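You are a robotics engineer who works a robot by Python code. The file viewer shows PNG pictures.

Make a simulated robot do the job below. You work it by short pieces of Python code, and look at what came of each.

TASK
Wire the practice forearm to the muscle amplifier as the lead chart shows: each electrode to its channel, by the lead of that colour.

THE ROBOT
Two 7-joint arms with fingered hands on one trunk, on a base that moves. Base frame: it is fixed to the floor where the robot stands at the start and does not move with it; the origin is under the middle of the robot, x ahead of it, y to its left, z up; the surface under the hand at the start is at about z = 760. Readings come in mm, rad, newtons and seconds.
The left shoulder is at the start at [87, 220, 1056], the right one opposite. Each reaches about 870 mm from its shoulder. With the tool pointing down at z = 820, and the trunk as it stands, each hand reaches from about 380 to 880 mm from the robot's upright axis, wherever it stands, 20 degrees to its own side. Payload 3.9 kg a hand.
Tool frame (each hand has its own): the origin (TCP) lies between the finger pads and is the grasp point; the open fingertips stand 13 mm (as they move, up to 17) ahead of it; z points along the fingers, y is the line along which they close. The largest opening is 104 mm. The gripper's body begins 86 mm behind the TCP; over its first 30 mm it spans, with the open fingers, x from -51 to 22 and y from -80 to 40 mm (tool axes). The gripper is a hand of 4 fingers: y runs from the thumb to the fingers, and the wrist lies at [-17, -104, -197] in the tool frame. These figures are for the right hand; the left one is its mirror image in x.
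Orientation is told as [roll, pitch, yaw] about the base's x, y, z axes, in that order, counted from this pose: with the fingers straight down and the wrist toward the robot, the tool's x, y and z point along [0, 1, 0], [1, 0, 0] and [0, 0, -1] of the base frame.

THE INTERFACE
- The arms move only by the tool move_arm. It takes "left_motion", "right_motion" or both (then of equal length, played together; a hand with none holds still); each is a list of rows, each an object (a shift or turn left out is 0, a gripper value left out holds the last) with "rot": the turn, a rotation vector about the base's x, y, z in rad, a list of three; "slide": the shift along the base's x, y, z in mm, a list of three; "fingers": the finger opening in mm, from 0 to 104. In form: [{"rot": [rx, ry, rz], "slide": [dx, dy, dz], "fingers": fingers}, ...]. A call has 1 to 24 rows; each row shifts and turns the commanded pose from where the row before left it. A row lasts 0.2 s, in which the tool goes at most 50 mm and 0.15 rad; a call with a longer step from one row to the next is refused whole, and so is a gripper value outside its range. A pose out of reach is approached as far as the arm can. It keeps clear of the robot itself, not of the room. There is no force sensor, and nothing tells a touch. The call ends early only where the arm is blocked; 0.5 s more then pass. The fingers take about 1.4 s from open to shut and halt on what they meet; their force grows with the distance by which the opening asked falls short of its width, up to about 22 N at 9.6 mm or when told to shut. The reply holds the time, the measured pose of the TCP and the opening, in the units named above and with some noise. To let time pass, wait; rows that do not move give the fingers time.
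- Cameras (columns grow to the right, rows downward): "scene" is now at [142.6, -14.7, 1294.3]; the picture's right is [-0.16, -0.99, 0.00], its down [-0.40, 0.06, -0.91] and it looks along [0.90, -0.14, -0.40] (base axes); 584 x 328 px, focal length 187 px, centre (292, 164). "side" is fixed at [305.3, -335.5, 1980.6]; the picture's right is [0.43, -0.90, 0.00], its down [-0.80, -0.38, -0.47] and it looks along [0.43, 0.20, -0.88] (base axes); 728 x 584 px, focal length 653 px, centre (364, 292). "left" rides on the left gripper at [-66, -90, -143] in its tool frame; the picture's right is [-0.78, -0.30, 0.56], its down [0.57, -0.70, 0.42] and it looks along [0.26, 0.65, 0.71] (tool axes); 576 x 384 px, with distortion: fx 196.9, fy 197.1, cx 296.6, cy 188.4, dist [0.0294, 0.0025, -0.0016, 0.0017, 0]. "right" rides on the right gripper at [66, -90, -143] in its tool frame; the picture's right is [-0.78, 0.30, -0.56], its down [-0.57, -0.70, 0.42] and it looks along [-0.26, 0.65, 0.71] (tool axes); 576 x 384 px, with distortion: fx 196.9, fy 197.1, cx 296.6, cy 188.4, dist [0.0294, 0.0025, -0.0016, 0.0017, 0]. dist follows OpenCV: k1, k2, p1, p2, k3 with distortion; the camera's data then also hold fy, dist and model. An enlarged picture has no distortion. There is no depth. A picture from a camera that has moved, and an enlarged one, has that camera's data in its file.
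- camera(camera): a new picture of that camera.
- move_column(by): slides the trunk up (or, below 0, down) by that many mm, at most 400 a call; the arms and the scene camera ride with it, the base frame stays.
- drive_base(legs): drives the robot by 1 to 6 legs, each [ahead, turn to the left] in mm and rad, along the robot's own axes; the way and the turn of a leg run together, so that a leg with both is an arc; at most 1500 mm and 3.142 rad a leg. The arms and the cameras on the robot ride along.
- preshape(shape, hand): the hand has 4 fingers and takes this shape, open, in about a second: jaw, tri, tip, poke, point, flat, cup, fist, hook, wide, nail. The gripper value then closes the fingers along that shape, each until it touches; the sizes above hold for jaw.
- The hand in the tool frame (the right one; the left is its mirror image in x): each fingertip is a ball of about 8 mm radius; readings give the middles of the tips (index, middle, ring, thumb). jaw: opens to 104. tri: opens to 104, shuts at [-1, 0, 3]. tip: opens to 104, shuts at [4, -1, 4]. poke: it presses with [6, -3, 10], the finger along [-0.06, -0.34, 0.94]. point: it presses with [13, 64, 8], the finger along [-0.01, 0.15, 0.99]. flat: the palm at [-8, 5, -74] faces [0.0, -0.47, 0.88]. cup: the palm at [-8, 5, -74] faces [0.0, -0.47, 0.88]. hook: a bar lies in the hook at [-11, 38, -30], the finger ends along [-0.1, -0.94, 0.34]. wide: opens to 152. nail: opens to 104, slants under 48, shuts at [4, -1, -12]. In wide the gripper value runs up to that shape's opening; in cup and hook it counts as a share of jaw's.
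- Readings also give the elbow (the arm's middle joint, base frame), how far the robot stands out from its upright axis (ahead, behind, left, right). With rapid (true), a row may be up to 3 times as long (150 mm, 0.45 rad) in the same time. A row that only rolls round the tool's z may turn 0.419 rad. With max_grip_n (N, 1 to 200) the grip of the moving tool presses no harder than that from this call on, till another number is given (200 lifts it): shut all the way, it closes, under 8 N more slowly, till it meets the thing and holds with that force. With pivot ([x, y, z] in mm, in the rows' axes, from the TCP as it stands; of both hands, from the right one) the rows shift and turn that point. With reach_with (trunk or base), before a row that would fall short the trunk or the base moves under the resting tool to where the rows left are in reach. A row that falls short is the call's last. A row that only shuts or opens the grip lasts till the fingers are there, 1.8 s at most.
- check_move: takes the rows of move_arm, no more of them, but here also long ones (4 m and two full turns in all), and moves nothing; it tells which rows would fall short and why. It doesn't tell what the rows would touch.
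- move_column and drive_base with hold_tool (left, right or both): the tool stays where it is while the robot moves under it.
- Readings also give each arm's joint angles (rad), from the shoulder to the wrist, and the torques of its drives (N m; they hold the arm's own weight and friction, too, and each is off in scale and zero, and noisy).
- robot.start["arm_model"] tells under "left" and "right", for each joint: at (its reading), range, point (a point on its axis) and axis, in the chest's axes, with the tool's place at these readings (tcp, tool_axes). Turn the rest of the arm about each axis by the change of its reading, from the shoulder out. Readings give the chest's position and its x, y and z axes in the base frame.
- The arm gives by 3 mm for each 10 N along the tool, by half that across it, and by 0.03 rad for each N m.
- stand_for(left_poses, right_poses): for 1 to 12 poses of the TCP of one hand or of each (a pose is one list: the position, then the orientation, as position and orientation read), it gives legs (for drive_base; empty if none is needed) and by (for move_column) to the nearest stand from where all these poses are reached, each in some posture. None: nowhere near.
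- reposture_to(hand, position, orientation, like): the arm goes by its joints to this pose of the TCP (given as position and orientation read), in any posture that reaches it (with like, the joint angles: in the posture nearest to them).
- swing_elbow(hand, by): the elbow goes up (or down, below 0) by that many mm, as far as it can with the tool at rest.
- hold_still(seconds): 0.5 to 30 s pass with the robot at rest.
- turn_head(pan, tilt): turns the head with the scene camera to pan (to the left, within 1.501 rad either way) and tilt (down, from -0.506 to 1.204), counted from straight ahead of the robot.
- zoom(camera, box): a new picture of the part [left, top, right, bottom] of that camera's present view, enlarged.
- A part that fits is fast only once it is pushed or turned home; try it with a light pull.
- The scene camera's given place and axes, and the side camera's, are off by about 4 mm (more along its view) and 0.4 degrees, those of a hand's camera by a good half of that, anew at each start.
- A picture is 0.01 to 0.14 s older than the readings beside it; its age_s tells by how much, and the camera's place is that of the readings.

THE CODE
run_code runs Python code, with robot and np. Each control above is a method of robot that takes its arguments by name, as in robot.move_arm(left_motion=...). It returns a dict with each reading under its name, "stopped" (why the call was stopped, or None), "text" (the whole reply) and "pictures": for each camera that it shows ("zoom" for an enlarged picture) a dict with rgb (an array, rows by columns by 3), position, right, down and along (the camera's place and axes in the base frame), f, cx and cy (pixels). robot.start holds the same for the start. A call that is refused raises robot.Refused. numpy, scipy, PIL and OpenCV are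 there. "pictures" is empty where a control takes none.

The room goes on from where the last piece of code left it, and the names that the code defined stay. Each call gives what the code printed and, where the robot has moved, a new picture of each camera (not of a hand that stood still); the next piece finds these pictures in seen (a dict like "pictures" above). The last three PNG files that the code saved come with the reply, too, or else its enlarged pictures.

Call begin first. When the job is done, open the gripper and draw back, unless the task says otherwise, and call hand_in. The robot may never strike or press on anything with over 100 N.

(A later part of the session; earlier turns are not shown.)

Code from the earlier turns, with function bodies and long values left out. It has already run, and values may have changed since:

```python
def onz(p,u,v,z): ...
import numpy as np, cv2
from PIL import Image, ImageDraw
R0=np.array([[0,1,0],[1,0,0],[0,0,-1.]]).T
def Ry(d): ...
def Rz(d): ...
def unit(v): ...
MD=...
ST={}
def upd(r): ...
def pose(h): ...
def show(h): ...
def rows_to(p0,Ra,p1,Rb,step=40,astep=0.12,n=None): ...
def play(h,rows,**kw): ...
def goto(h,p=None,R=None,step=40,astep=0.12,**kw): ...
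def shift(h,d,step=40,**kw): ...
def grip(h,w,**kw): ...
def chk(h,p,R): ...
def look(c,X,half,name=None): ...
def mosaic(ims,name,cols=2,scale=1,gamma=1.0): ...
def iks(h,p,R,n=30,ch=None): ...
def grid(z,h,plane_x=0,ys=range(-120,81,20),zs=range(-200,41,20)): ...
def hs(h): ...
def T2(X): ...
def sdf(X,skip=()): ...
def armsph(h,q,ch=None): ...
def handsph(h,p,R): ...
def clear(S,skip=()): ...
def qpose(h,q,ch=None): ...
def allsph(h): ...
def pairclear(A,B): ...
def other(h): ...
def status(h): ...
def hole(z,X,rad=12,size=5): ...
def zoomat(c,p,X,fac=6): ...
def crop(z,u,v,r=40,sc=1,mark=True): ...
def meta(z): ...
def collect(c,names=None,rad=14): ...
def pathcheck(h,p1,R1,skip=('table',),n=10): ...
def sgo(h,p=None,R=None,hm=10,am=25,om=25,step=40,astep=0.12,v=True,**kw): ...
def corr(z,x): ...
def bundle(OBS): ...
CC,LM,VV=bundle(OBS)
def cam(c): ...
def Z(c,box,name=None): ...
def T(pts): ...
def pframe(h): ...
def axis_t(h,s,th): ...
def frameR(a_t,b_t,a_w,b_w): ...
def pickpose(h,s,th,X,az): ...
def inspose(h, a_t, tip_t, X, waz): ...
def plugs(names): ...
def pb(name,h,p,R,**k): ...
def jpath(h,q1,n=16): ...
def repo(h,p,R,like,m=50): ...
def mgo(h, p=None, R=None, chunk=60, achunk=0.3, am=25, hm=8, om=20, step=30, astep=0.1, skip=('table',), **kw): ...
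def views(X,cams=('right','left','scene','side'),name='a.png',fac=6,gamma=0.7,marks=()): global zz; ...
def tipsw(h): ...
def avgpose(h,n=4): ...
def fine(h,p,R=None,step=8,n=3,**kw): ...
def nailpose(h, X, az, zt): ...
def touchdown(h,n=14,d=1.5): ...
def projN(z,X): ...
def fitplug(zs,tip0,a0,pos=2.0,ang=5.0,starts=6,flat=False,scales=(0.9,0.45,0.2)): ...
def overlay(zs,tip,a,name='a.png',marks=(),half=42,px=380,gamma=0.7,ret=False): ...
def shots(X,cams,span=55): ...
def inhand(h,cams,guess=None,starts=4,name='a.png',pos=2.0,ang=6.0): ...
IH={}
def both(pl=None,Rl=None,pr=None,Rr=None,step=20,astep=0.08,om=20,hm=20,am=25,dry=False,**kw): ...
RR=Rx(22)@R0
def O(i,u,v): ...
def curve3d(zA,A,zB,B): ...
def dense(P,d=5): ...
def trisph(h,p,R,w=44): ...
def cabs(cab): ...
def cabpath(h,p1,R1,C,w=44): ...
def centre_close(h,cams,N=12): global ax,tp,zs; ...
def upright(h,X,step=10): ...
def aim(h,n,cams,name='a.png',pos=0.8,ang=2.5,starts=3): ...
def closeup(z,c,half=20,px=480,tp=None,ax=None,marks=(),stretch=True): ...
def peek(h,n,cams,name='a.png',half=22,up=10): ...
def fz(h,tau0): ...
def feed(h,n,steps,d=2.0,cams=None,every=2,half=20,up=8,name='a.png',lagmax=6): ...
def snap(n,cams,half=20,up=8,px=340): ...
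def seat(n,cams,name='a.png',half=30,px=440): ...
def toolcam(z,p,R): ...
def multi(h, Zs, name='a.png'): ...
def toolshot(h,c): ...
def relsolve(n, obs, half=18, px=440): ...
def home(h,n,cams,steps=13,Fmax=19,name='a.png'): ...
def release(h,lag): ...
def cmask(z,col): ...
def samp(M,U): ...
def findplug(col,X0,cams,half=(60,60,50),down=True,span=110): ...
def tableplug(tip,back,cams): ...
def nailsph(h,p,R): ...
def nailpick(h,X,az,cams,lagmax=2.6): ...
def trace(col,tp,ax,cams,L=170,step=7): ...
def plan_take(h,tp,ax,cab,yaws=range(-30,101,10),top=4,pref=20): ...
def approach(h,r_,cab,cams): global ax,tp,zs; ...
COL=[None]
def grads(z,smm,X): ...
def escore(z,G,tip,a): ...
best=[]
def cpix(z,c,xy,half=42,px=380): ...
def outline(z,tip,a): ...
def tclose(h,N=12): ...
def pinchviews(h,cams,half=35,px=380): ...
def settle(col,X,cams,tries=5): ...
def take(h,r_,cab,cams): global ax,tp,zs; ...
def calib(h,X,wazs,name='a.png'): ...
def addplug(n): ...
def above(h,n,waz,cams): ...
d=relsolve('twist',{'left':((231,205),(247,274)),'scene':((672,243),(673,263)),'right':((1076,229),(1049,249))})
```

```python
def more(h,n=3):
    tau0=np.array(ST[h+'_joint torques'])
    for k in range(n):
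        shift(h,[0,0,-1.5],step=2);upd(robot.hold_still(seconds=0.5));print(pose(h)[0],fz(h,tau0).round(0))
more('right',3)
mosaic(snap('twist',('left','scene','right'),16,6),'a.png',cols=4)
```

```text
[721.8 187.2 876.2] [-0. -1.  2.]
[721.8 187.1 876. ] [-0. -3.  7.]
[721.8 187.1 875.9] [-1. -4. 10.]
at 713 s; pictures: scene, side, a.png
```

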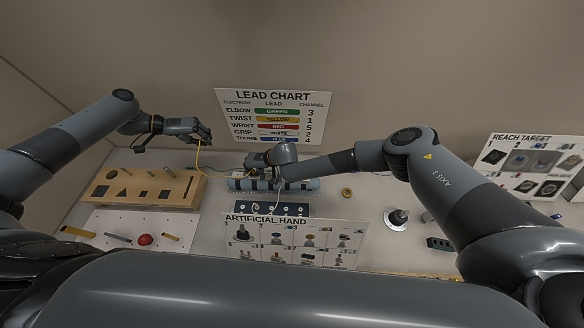

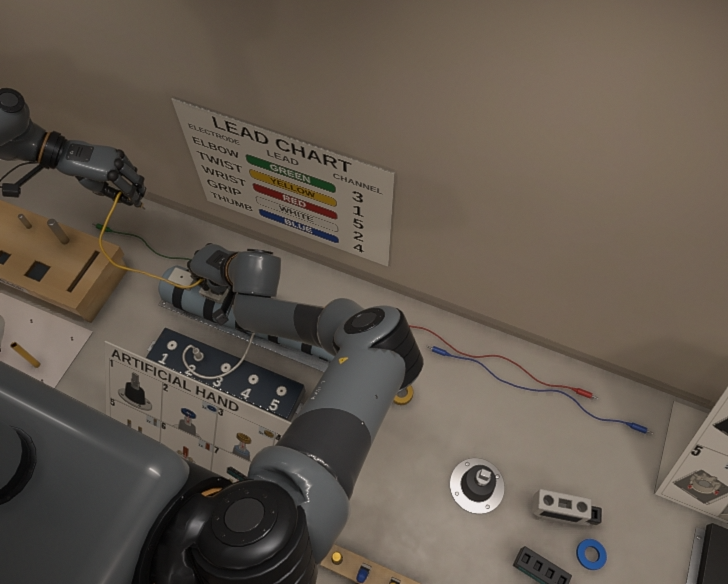

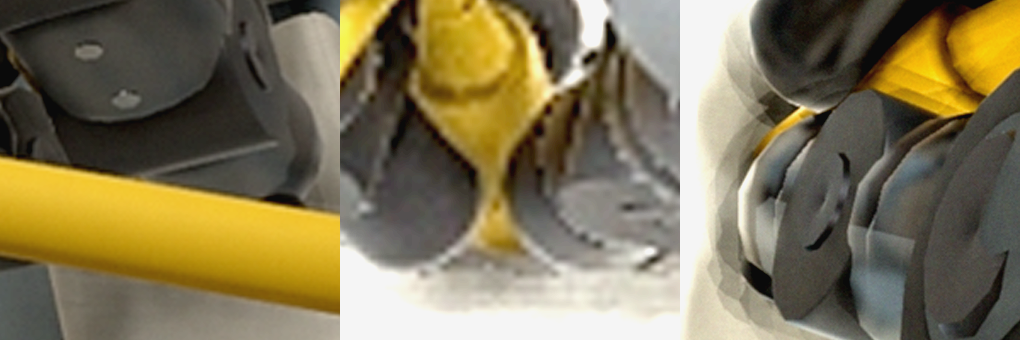

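```python
shift('right',[0,0,9.5],step=2);grip('right',34);upd(robot.hold_still(seconds=0.5));show('right')
seat('twist',('right','scene'))
```

```text
right [721.4, 187.7, 873.4] [ 0.3 -9.1 77.8] w 35.8 q [1.215, 0.271, -1.915, 1.312, 0.696, -0.093, 0.691] elb [598.6, -217.0, 1244.7] chest [241.0, -0.5, 1347.8]
twist right gap 4.50 (-0.5, 0.5) score 14
twist scene gap -0.50 (0, 0) score 54
at 716 s; pictures: scene, right, side, a.png
```

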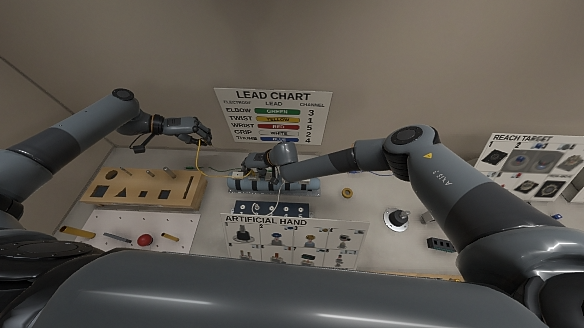

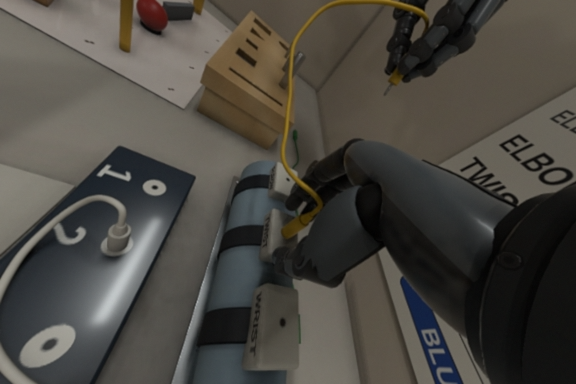

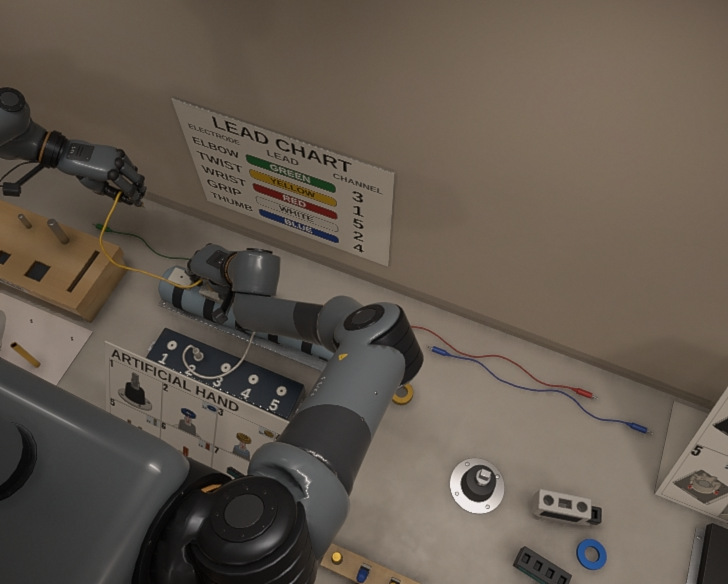

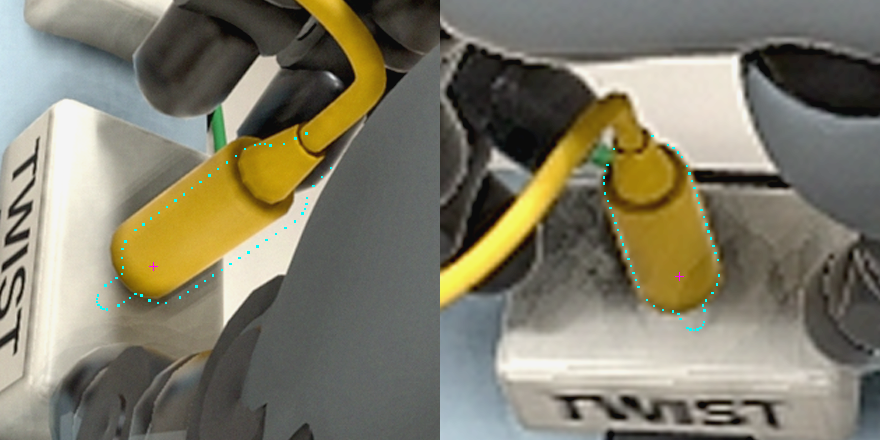

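```python
def retreat(h):
    shift(h,[0,0,30],step=8);p,R=pose(h);m=1 if h=='right' else -1
    shift(h,R@np.array([-15*m,0,0.])+[0,0,55],step=12)
retreat('right');addplug('twist')
RRo=Rz(72)@Ry(-42)@R0
mgo('right',[780,60,1000],Rz(72)@Ry(-20)@R0,chunk=80) and mgo('right',[815,-40,950],RRo,chunk=80)
IH['left']=(np.array([3,-1.5,33.]),unit([0.05,-0.14,1]))
calib('left',[665,260,950],(120,85,55))
```

```text
right [779.7, 59.2, 1000.4] [  0.3 -19.9  72.2] w 35.8 q [1.248, 0.84, -1.778, 1.749, 0.639, 0.017, 0.675] elb [580.7, -364.6, 1310.8] chest [240.8, -1.0, 1347.8]
right hand (86.2, 'wall', 15) arm (137.7, 'card', 13) other arm 223.7
right [815.0, -39.1, 949.3] [  0.1 -42.   71.7] w 35.4 q [0.887, 0.857, -1.642, 1.361, 0.562, 0.668, 0.504] elb [528.2, -393.0, 1236.5] chest [242.2, -0.6, 1350.6]
right hand (63.4, 'wall', 13) arm (113.4, 'card', 10) other arm 319.7
left [659.9, 262.2, 983.1] [ -3.   -7.6 -48.9] w 2.4 q [0.291, 1.731, -0.942, 2.293, 1.59, -0.206, -0.353] elb [352.9, 507.8, 1381.2] chest [242.1, 0.5, 1349.6]
left hand (99.3, 'plugtwist', 0) arm (137.9, 'card', 13) other arm 275.7
left [663.3, 263.4, 983.4] [ -2.9  -8.2 -84.1] w 2.2 q [0.379, 1.492, -0.768, 1.967, 2.189, -0.881, -1.311] elb [386.5, 503.6, 1325.9] chest [241.6, 1.0, 1355.3]
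left hand (104.5, 'plugtwist', 0) arm (179.7, 'wall', 14) other arm 274.7
left [665.7, 264.0, 982.5] [  -2.8   -7.6 -114.6] w 2.2 q [0.546, 1.274, -0.808, 1.77, 2.096, -1.36, -1.604] elb [434.3, 481.0, 1285.4] chest [241.7, 0.7, 1355.3]
left hand (106.3, 'wall', 27) arm (116.8, 'wall', 14) other arm 264.2
left tool tip [ 1.06 -1.99 33.68] axis [0.039, -0.114, 0.993] res [(0.4, -0.0, 46), (0.4, -0.0, 43), (0.3, 0.1, 42)]
left tool tip [ 1.03 -2.   33.66] axis [0.039, -0.111, 0.993] res [(0.5, 0.0, 46), (0.3, -0.0, 44), (0.3, 0.0, 42)]
2.2 [[-7.7, 8.0, 4.4], [11.3, 5.2, 4.5], [-0.2, -11.2, 2.6]]
at 731 s; pictures: scene, right, left, side, a.png
```

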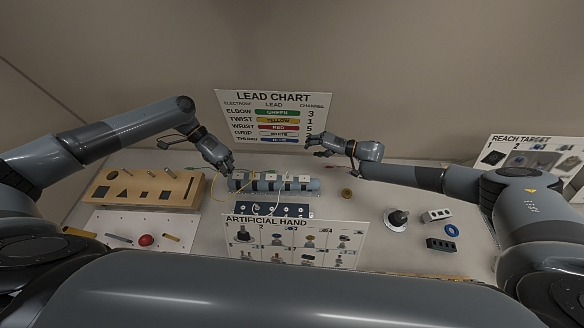

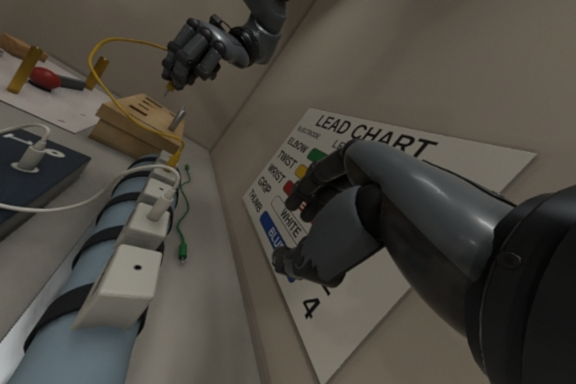

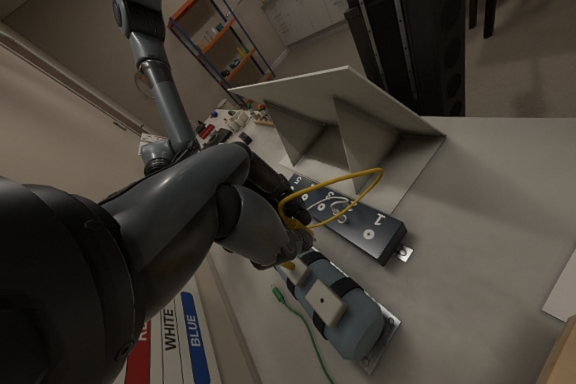

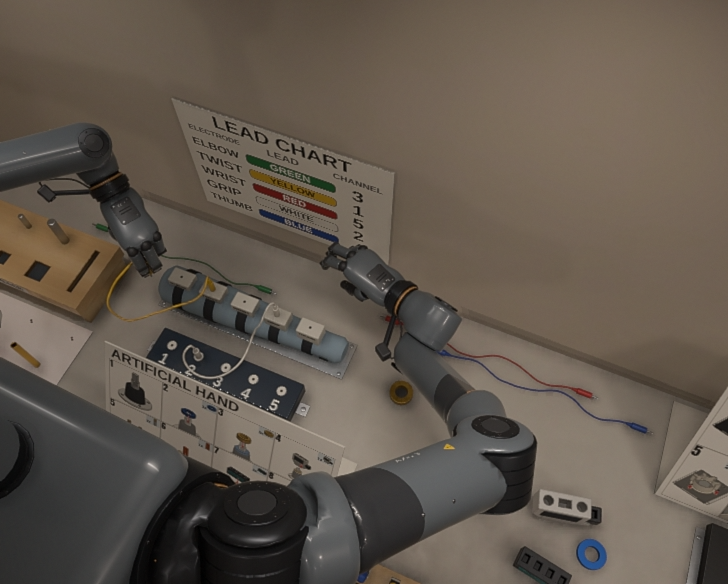

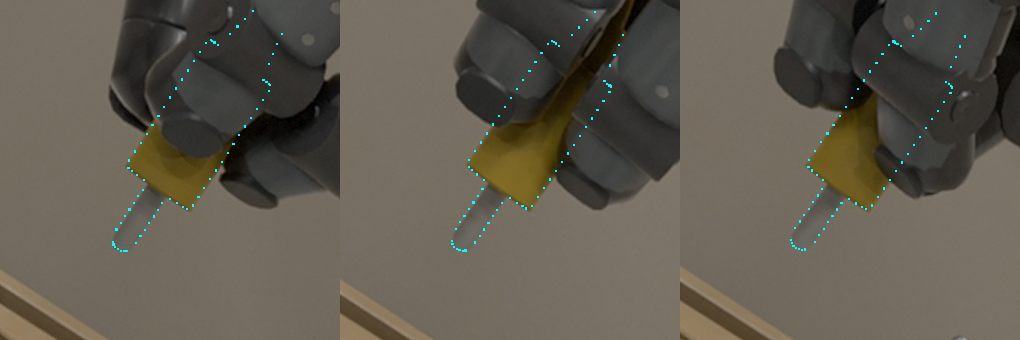

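```python
above('left','1',55,('right','left','side'))
```

```text
seated clearance (19.1, 'plug2', 13) (19.1, 'plug2', 13)
left [606.3, 226.5, 899.8] [  -2.1   -6.8 -113.5] w 2.2 q [0.412, 1.237, -0.925, 1.892, 1.943, -1.117, -1.588] elb [412.1, 483.6, 1259.0] chest [240.8, 0.8, 1352.8]
left hand (50.1, 'strut2', 2) arm (136.9, 'card', 12) other arm 254.8
left [605.7, 225.4, 850.6] [  -2.5   -6.5 -114. ] w 2.1 q [0.4, 1.119, -0.97, 1.754, 1.878, -1.11, -1.649] elb [418.7, 463.3, 1227.5] chest [242.2, 1.8, 1354.3]
left hand (34.6, 'plug2', 1) arm (117.4, 'card', 11) other arm 256.1
left hand (23.7, 'amp', 16) arm (112.1, 'card', 11) other arm 257.8
predicted tip - hole [0.46 0.35 4.3 ] tilt [-0.18  0.12] 2.1 [[-7.7, 8.0, 4.4], [11.4, 4.7, 3.3], [-0.1, -10.7, 3.0]]
at 738 s; pictures: scene, left, side, a.png
```

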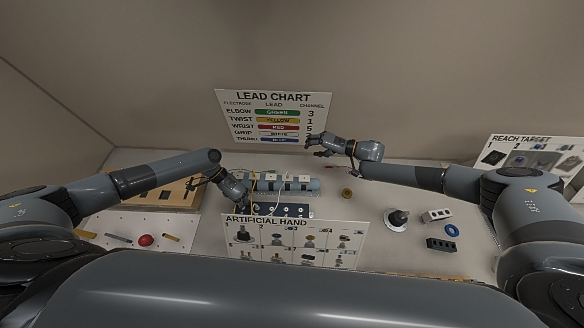

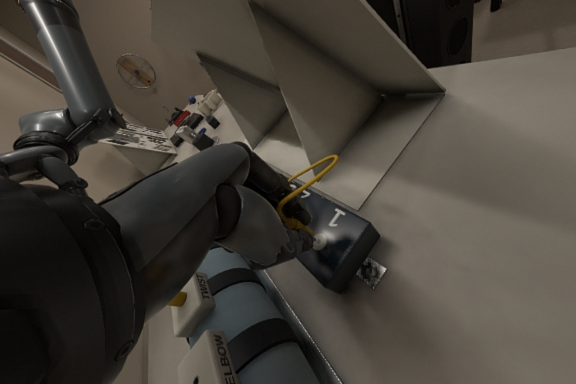

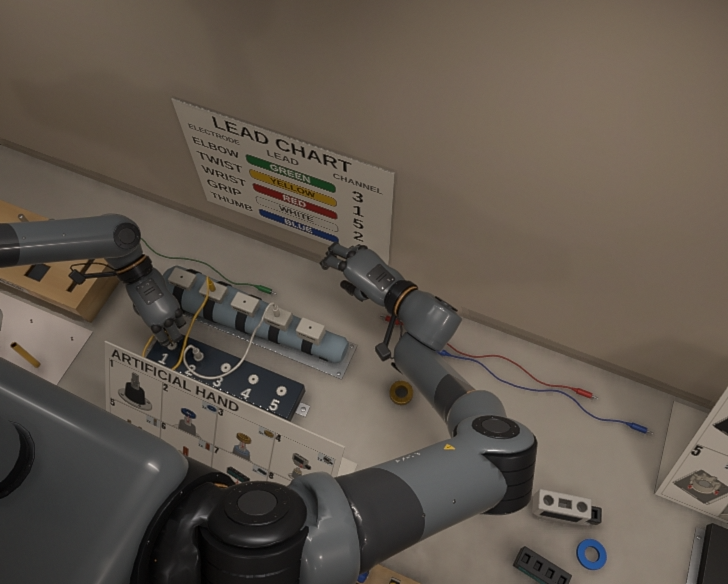

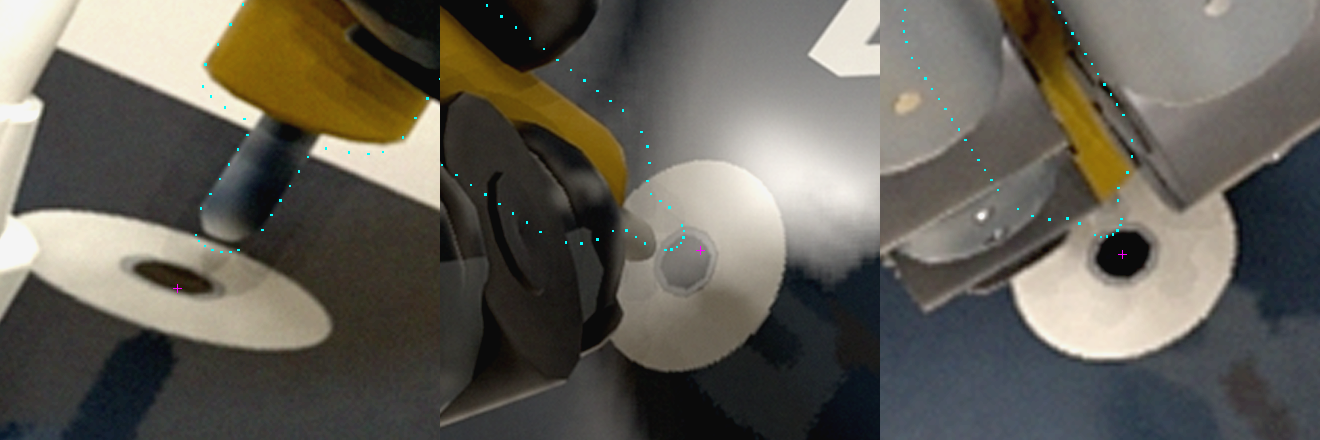

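```python
d=relsolve('1',{'right':((224,221),(172,277)),'left':((635,241),(686,262)),'side':((1104,220),(1122,254))})
shift('left',[-0.85*d[0],-0.85*d[1],-(d[2]-1.5)],step=2)
tp,ax,_=peek('left','1',('right','left','side'),half=18,up=7)
```

```text
tip - hole [ 0.78 -0.22  4.94] res px [-1. -2.  5. -1.  5. -5.]
predicted tip - hole [-0.09 -0.47  1.53] tilt [-0.18  0.12] 2.5 [[-7.7, 8.0, 4.4], [10.3, 4.4, 3.9], [-0.1, -11.4, 2.5]]
at 740 s; pictures: scene, left, side, a.png
```

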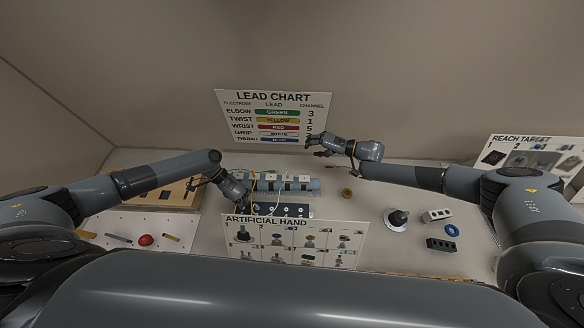

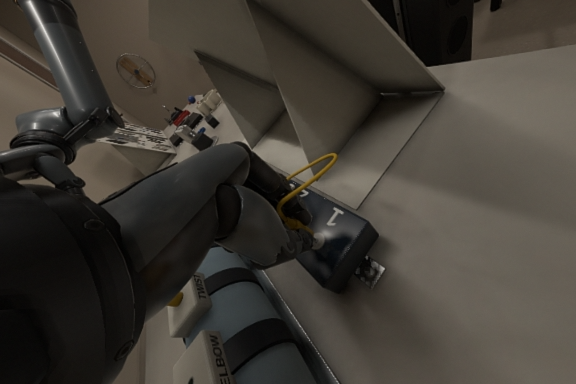

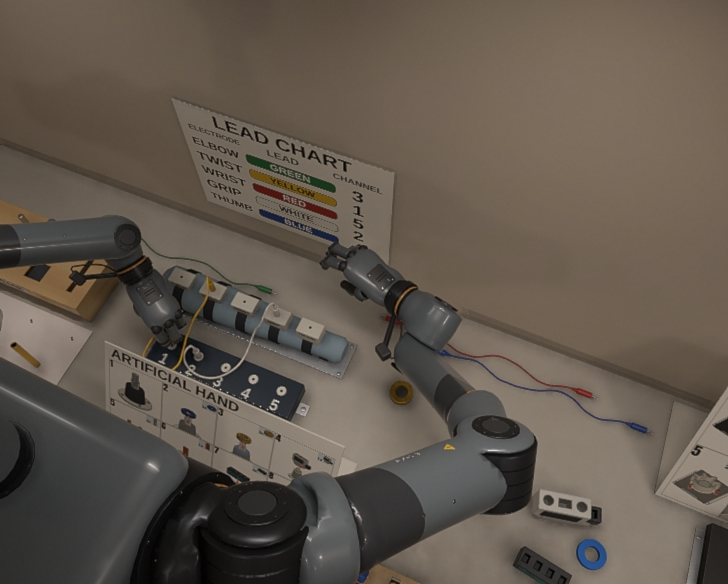

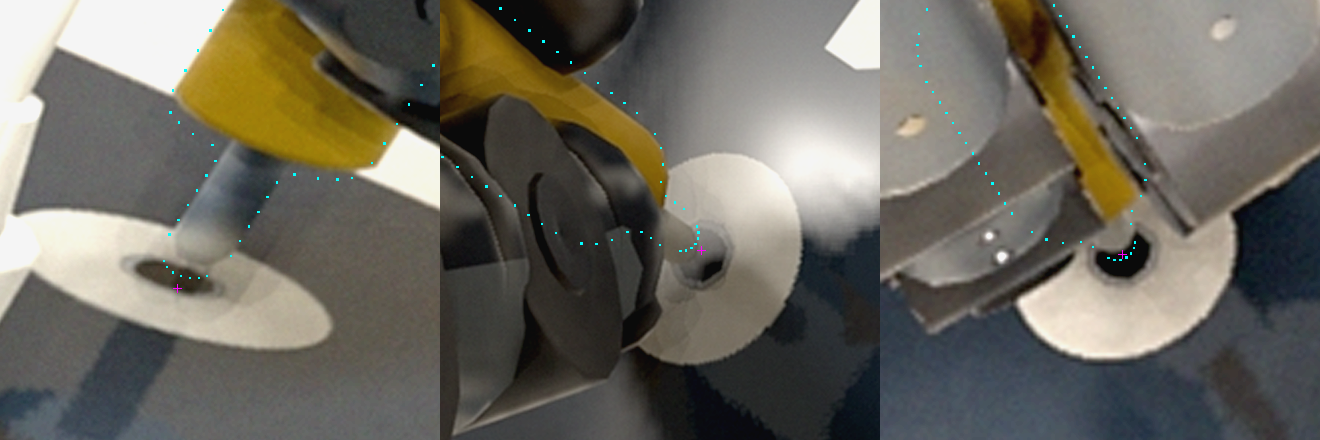

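```python
feed('left','1',4,cams=('right',),every=2,half=16,up=6,lagmax=3,name='b.png')
if pose('left')[0][2]<LM['1'][2]+33.5-3:
    lag=home('left','1',('right',))
```

```text
cmd 2.0 lag 0.2 [607.1 227.4 830.6] F [0.6 0.3 1.8] 2.5 [[-7.7, 8.0, 4.4], [10.3, 4.4, 3.9], [-0.1, -11.4, 2.5]]
cmd 4.0 lag -0.1 [607.6 226.6 828.3] F [-0.6  0.1  2. ] 2.5 [[-7.7, 8.0, 4.4], [11.3, 4.4, 3.9], [-0.1, -11.4, 2.5]]
cmd 6.0 lag 0.7 [605.9 228.1 827.1] F [ 1.  -0.4  2.3] 2.5 [[-7.7, 8.0, 4.4], [11.3, 4.4, 3.9], [-0.1, -11.4, 2.5]]
cmd 8.0 lag 1.0 [605.5 226.5 825.4] F [ 0.6 -0.5  3.3] 1.6 [[-7.7, 8.0, 4.4], [11.3, 4.4, 3.9], [-0.1, -11.4, 2.5]]
1.5:z822.0 F-1 | 3.0:z822.6 F-0 | 4.5:z822.0 F3 | 6.0:z821.3 F1 | 7.5:z820.7 F6 | 9.0:z818.5 F3 | 10.5:z816.0 F4 | 12.0:z815.6 F4 | 13.5:z815.2 F9 | 15.0:z814.9 F12 | 16.5:z814.6 F14 | 18.0:z813.7 F15 | 19.5:z813.2 F16 [606.7 229.5 813.2] [-0.  4. 16.] 0.0 [[-8.0, 10.1, 5.1], [10.6, -1.7, 1.0], [0.2, -6.8, 1.0]]
at 756 s; pictures: scene, left, side, b.png, a.png
```

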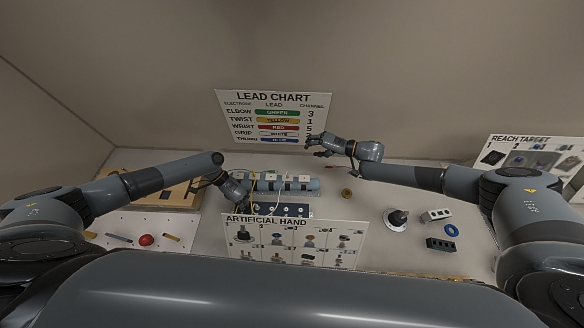

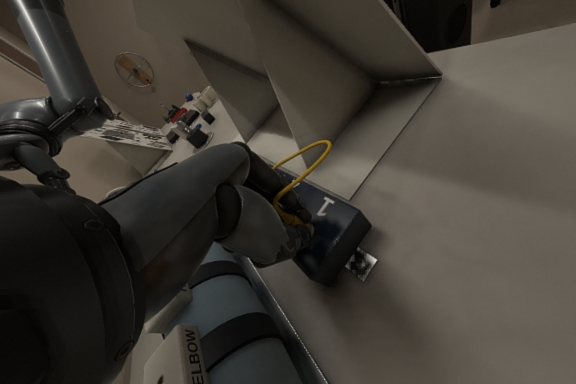

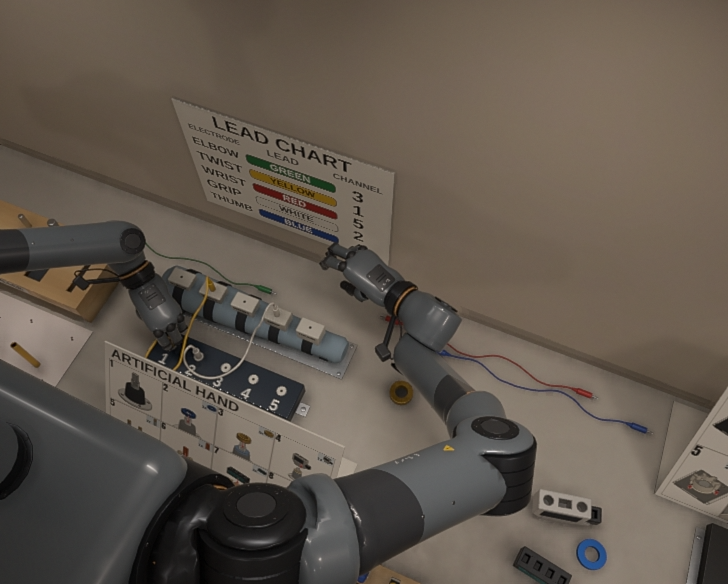

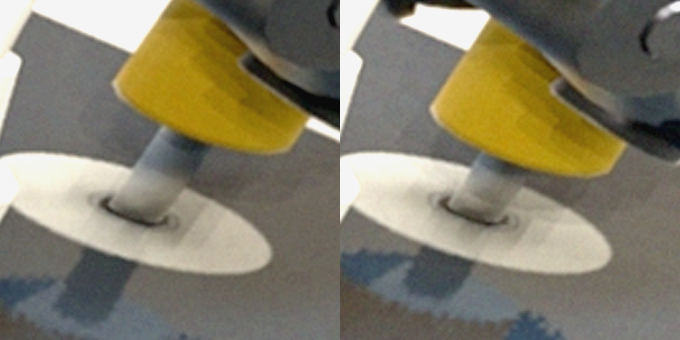

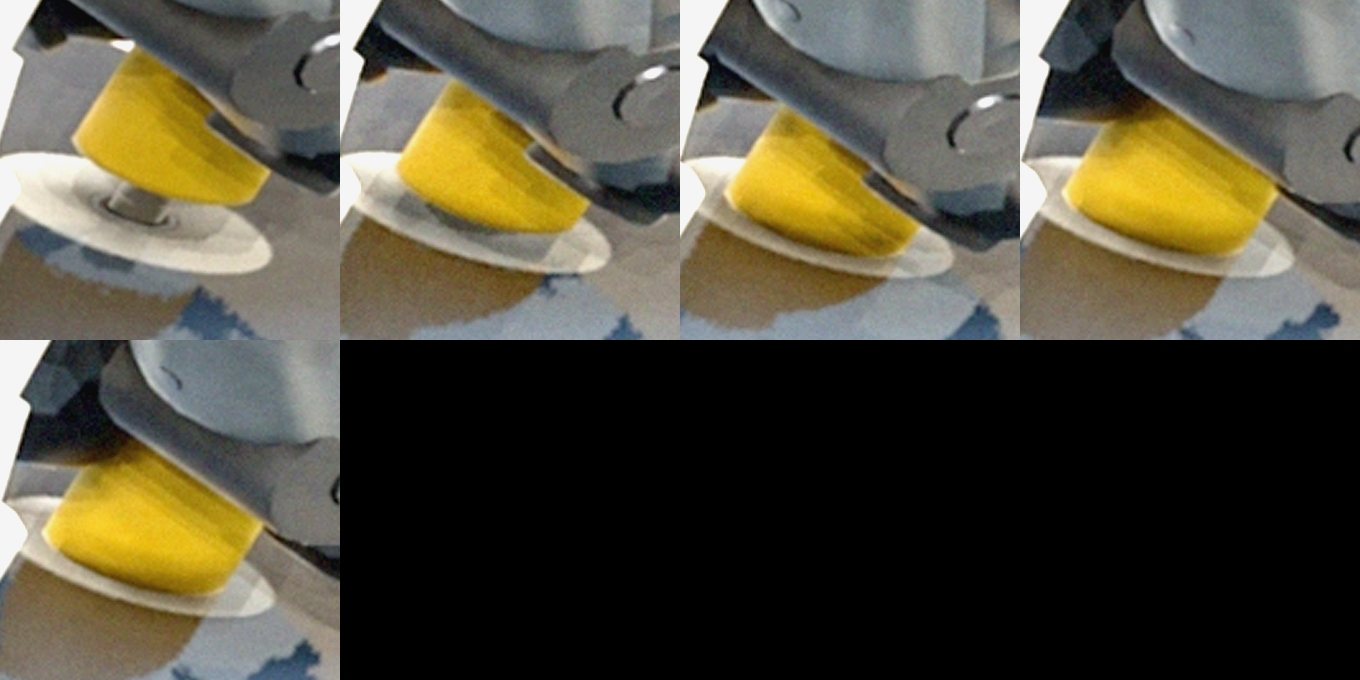

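```python
release('left',lag);addplug('1');status('left')
mgo('left',[720,350,1020],Rz(-70)@R0,chunk=100,achunk=0.6)
upd(robot.hold_still(seconds=1))
ims=seat('1',('right','side'),name=None,px=380)+seat('twist',('left','side'),name=None,px=380);mosaic(ims,'a.png',cols=4)
views([700,170,830],cams=('side','left'),fac=2.6,name='b.png')
```

```text
left hand (40.3, 'plug1', 0) arm (139.6, 'card', 11) other arm 243.0
left [721.1, 350.4, 1020.7] [  0.3  -0.2 -70. ] w 32.5 q [0.401, 1.58, -0.698, 1.868, 2.105, -0.869, -1.112] elb [379.9, 505.3, 1357.9] chest [242.9, -0.2, 1355.0]
left hand (122.4, 'wall', 15) arm (154.0, 'wall', 14) other arm 319.5
1 right gap 0.00 (0, 0) score 60
1 side gap 0.00 (-0.5, -0.5) score 56
twist left gap 1.00 (0, -0.5) score 65
twist side gap 1.00 (-0.5, -0.5) score 42
at 766 s; pictures: scene, left, side, a.png, b.png
```

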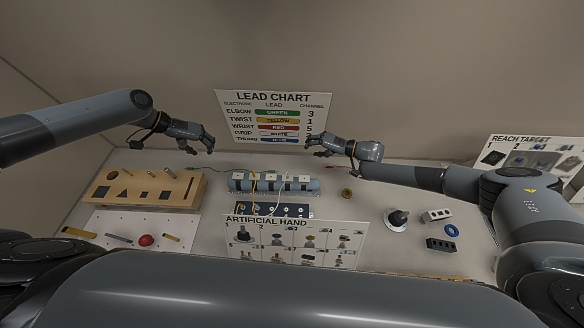

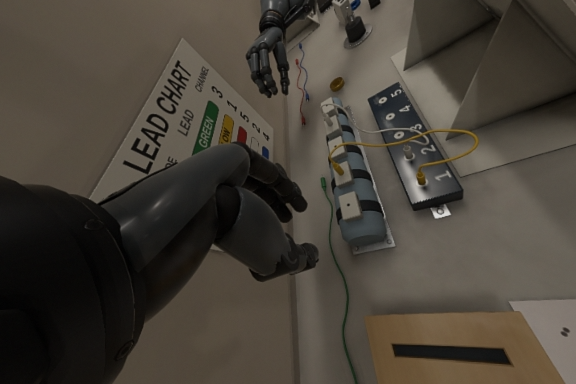

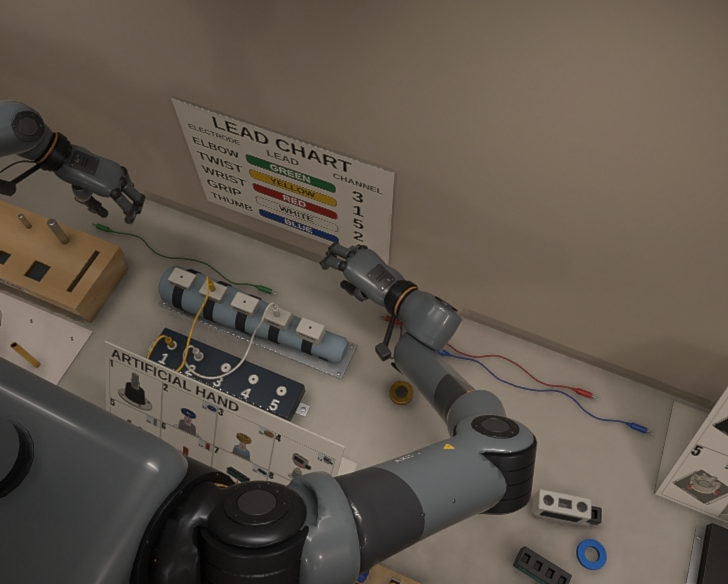

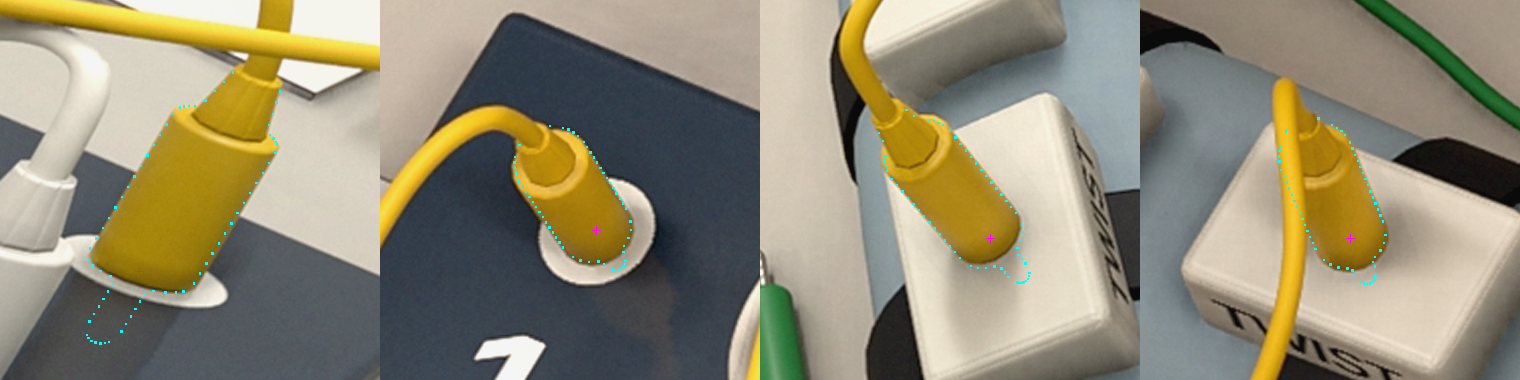

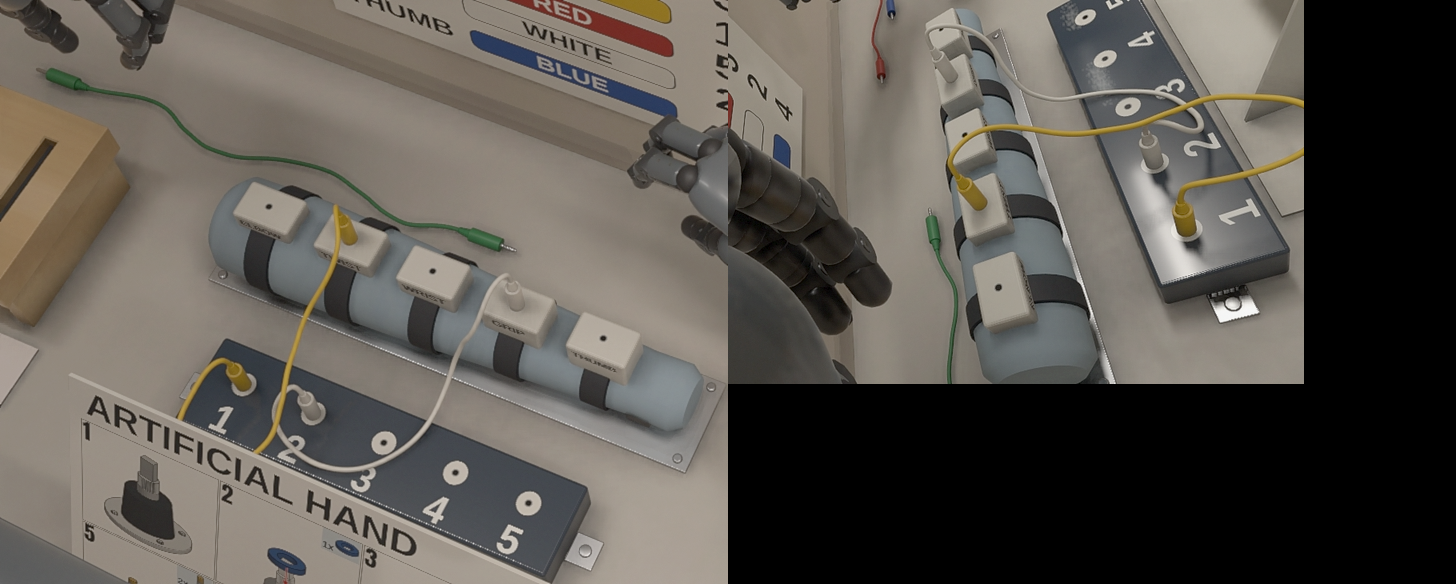

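```python
COL[0]='green'
z=shots([800,420,762],('side',),span=150)[0];M=cmask(z,'green');vv,uu=np.nonzero(M)
Pg=np.array([onz(z,u,v,761) for u,v in zip(uu[::2],vv[::2])]);Pg=Pg[Pg[:,0]<900]
for y in range(340,520,15):
    k=np.abs(Pg[:,1]-y)<2
    if k.any(): print(y,Pg[k,0].mean().round(1),end=' | ')
xc=Pg[np.abs(Pg[:,1]-472)<2,0].mean()
c,e1,e2,e3=pframe('left')
for yaw in(15,25,35):
    R=Rz(yaw)@R0;p=np.array([xc,472,768.5])-R@c;A=handsph('left',p,R)
    print('\n',yaw,p,clear(A,('table',)),clear(A,('table','wood')),end='')
    for sc_,mg,cl,q in best('left',p,R,n=10,top=3): print('\n    ',q,cl,end='')
```

```text
340 795.1 | 355 788.5 | 370 784.5 | 385 782.9 | 400 784.0 | 415 788.5 | 430 794.3 | 445 800.2 | 460 801.2 | 475 798.7 | 490 794.7 | 505 790.6 | 
 15 [798.34 476.11 771.75] (12.6, 'pegs', 26) (12.6, 'pegs', 26)Traceback (most recent call last):
  File "code98", line 12, in <module>
    for sc_,mg,cl,q in best('left',p,R,n=10,top=3): print('\n    ',q,cl,end='')
                       ~~~~^^^^^^^^^^^^^^^^^^^^^^^
TypeError: 'list' object is not callable
at 766 s; pictures: 1855_zoom.png
```

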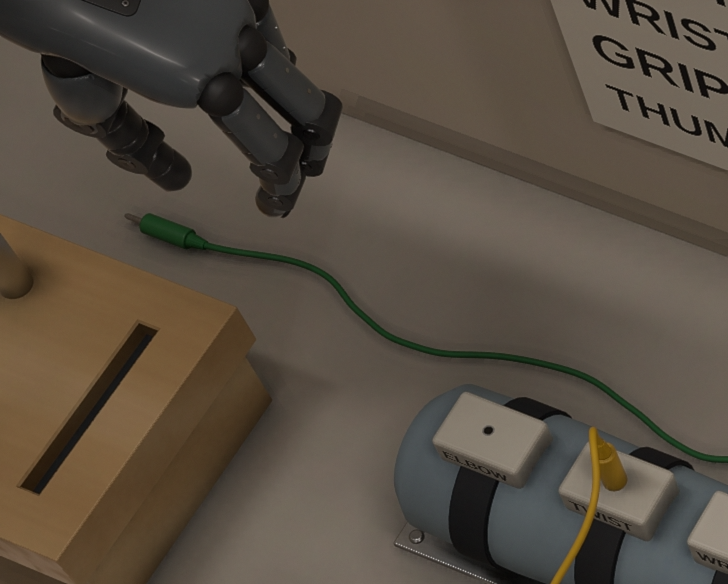

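```python
def best(h,p,R,n=24,ch=None,top=6):
    out=[];m=MD[h]
    for q in iks(h,p,R,n,ch):
        mg=float(np.minimum(q-m['rng'][:,0],m['rng'][:,1]-q).min());c=clear(armsph(h,q,ch));out.append((min(mg,0.5)+min(c[0],80)/200,mg,c,q))
    out.sort(key=lambda t:-t[0]);res=[]
    for o in out:
        if all(np.abs(o[3]-r[3]).max()>0.5 for r in res): res.append(o)
    return res[:top]
for az in(100,110):
    pn,Rn=nailpose('left',[800,470],az,768);A=nailsph('left',pn,Rn);D,N=sdf(A[:,:3]);D=D-A[:,3:4]
    print(az,{n:(round(D[:,N.index(n)].min(),1),int(D[:,N.index(n)].argmin())) for n in('wood','pegs','wall')})
mgo('right',[760,-200,1020],RR,chunk=120,achunk=0.7)
pn,Rn=nailpose('left',[800,470],106,768)
mgo('left',[790,440,990],Rn,chunk=120,achunk=0.7)
upd(robot.preshape(shape='nail',hand='left')); grip('left',16)
mgo('left',pn+[3,0,110],Rn,chunk=70) and mgo('left',pn+[2,0,35],Rn,chunk=40,am=20)
print(pathcheck('left',pn,Rn))
views([800,470,780],cams=('left','side'),name='b.png',fac=4,marks=[[800,470,761]])
```

```text
100 {'wood': (np.float64(8.8), 26), 'pegs': (np.float64(23.9), 26), 'wall': (np.float64(33.9), 2)}
110 {'wood': (np.float64(9.0), 26), 'pegs': (np.float64(34.7), 26), 'wall': (np.float64(37.2), 2)}
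right [759.0, -199.5, 1021.5] [21.9 -0.1  0.1] w 35.4 q [0.103, 1.138, -0.553, 2.18, 0.644, -0.806, 1.079] elb [361.2, -479.4, 1223.4] chest [240.9, -0.7, 1354.0]
right hand (123.6, 'wall', 2) arm (123.0, 'card', 13) other arm 321.6
left [789.3, 440.2, 989.0] [-0.2  0.6 31. ] w 32.5 q [0.244, 1.4, -0.721, 1.885, 0.557, -0.955, 1.422] elb [375.3, 500.6, 1289.4] chest [242.7, 0.4, 1349.2]
left hand (62.3, 'wall', 4) arm (175.4, 'wall', 14) other arm 321.9
left [802.8, 474.4, 867.0] [ 0.2 -0.2 30.8] w 15.8 q [0.276, 1.127, -0.859, 1.463, 0.361, -0.724, 1.408] elb [392.2, 468.0, 1215.8] chest [241.1, -0.4, 1349.2]
left hand (47.5, 'wall', 2) arm (111.4, 'pegs', 14) other arm 321.9
left [800.5, 474.6, 788.5] [ 0.2 -0.2 30.8] w 15.8 q [0.29, 0.915, -0.888, 1.155, 0.232, -0.579, 1.421] elb [408.2, 435.3, 1172.1] chest [241.4, -0.5, 1349.3]
left hand (28.6, 'wood', 19) arm (53.4, 'wood', 13) other arm 321.8
((8.9, 'wood', 26), (20.7, 'wood', 13), 321.8, array([ 0.31,  0.81, -0.9 ,  0.98,  0.18, -0.49,  1.44]))
at 782 s; pictures: scene, right, left, side, b.png
```

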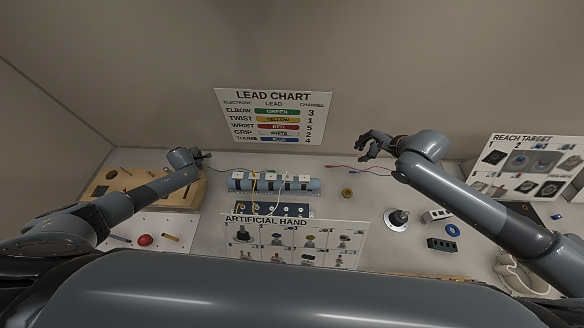

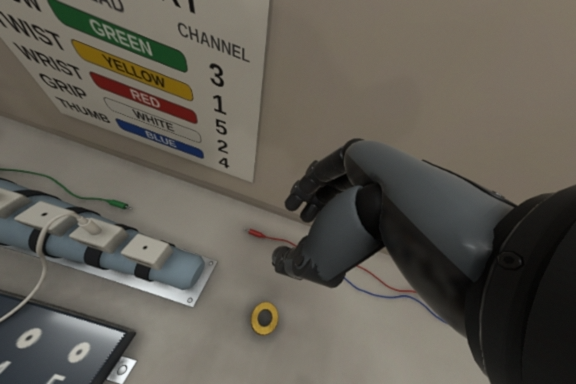

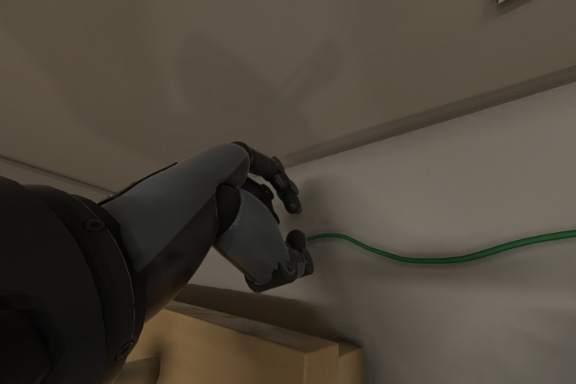

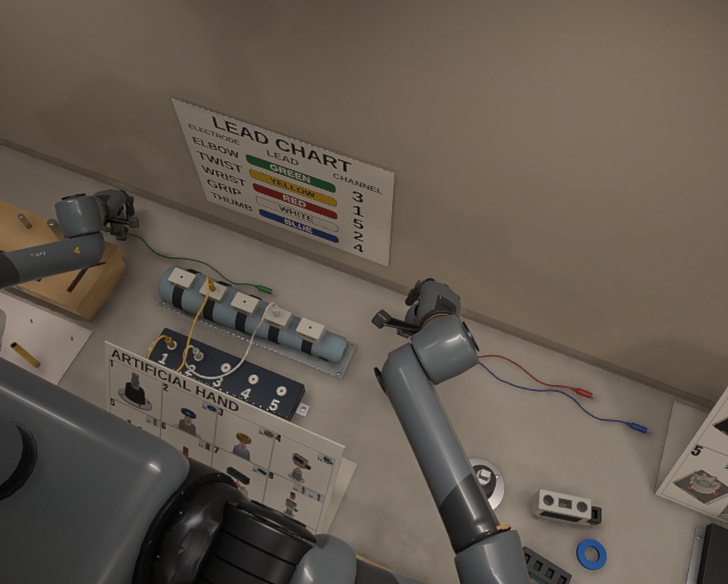

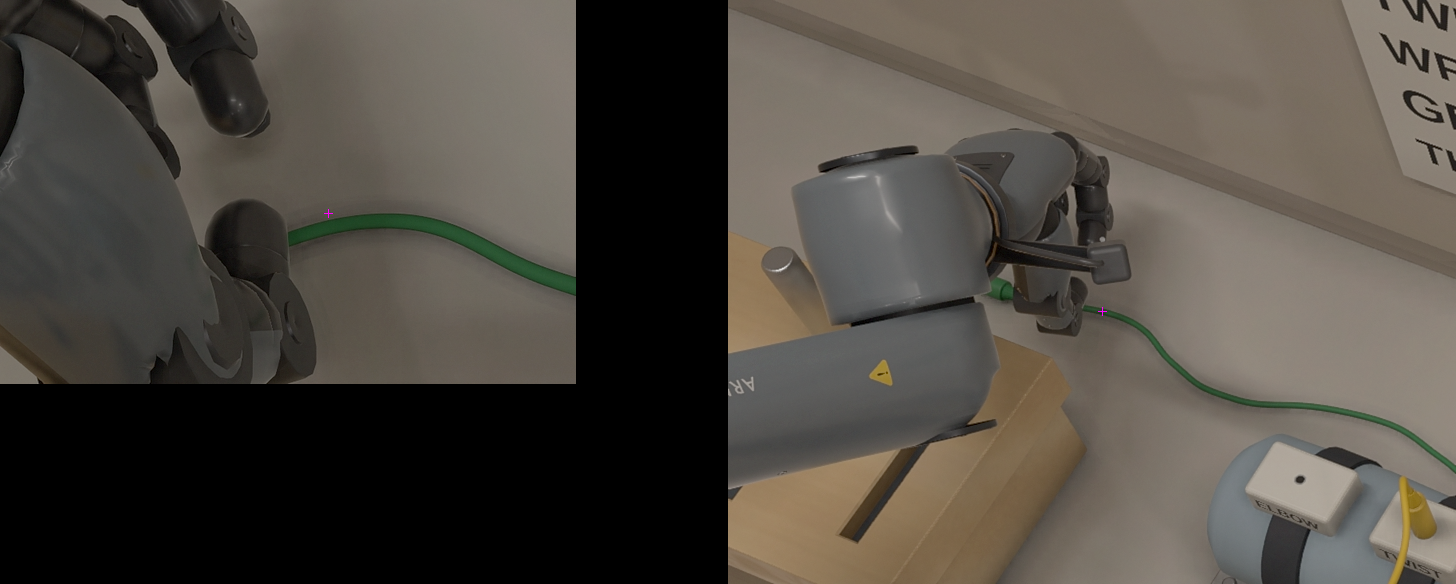

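```python
import inspect
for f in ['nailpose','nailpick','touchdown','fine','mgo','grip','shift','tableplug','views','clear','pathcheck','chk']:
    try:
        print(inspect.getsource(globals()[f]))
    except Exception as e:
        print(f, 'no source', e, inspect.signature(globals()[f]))
status()
```

```text
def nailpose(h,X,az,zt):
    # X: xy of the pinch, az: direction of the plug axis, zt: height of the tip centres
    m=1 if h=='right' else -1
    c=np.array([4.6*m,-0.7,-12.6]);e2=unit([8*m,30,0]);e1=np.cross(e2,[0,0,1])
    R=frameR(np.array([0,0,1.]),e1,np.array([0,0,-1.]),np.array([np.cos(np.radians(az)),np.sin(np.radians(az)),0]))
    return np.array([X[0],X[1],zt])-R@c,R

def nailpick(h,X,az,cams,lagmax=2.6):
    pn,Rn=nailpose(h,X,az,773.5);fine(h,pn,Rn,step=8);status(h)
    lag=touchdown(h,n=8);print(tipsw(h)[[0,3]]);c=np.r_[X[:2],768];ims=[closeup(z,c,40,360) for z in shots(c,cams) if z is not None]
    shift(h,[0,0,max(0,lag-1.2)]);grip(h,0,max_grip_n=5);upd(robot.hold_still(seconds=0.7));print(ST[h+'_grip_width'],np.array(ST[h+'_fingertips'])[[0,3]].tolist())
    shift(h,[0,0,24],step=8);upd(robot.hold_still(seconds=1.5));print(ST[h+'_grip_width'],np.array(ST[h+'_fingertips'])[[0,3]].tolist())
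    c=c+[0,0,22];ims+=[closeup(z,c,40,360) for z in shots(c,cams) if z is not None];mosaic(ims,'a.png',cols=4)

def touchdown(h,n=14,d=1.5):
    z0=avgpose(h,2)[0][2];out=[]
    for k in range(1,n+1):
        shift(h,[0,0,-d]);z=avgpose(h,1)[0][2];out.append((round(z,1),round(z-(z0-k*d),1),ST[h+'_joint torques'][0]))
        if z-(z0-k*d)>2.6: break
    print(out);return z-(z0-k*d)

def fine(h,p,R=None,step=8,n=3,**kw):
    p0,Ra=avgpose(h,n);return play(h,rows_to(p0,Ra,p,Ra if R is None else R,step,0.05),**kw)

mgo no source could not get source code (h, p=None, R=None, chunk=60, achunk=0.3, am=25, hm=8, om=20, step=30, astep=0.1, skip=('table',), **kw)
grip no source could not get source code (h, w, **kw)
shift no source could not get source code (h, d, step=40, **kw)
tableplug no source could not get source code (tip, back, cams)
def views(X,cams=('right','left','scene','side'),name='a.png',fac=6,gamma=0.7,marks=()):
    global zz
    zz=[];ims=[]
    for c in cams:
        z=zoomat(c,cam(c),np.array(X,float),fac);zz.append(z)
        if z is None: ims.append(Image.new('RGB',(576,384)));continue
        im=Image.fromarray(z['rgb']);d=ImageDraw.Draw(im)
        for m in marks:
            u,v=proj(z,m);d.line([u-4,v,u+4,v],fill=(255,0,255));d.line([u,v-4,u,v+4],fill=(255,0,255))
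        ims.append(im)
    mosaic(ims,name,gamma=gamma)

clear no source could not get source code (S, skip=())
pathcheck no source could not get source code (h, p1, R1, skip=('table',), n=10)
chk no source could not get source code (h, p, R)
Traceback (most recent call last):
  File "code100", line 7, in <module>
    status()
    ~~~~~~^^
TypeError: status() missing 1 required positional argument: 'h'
at 782 s; pictures: none, as the robot has not moved
```

```python
status('left');status('right')
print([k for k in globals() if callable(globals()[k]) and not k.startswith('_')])
views([800,490,762],cams=('left','scene','side'),fac=3)
Image.fromarray(cam('side')['rgb']).save('b.png');Image.fromarray(cam('scene')['rgb']).resize((1168,656)).save('c.png')
```

```text
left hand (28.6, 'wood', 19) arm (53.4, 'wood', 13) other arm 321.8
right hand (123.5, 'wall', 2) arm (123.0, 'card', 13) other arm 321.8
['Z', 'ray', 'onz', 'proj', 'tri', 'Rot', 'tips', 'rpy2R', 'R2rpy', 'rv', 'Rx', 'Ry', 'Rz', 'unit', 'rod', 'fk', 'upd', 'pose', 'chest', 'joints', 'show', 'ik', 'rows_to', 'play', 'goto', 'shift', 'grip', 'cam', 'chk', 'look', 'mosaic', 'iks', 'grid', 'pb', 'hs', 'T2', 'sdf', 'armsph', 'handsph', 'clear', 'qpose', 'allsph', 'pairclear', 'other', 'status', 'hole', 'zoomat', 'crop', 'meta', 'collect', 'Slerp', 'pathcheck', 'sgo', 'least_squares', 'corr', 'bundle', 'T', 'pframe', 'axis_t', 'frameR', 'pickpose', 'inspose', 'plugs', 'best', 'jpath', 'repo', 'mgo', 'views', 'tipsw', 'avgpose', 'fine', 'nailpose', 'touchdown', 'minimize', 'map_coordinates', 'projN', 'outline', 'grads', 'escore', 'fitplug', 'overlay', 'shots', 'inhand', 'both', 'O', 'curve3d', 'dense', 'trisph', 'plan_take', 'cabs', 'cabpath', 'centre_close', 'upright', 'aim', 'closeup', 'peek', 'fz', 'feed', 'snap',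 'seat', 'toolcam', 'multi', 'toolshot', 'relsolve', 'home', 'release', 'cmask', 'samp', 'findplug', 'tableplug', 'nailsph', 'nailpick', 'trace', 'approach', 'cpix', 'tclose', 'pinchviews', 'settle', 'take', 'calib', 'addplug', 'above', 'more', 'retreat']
at 782 s; pictures: a.png, b.png, c.png
```

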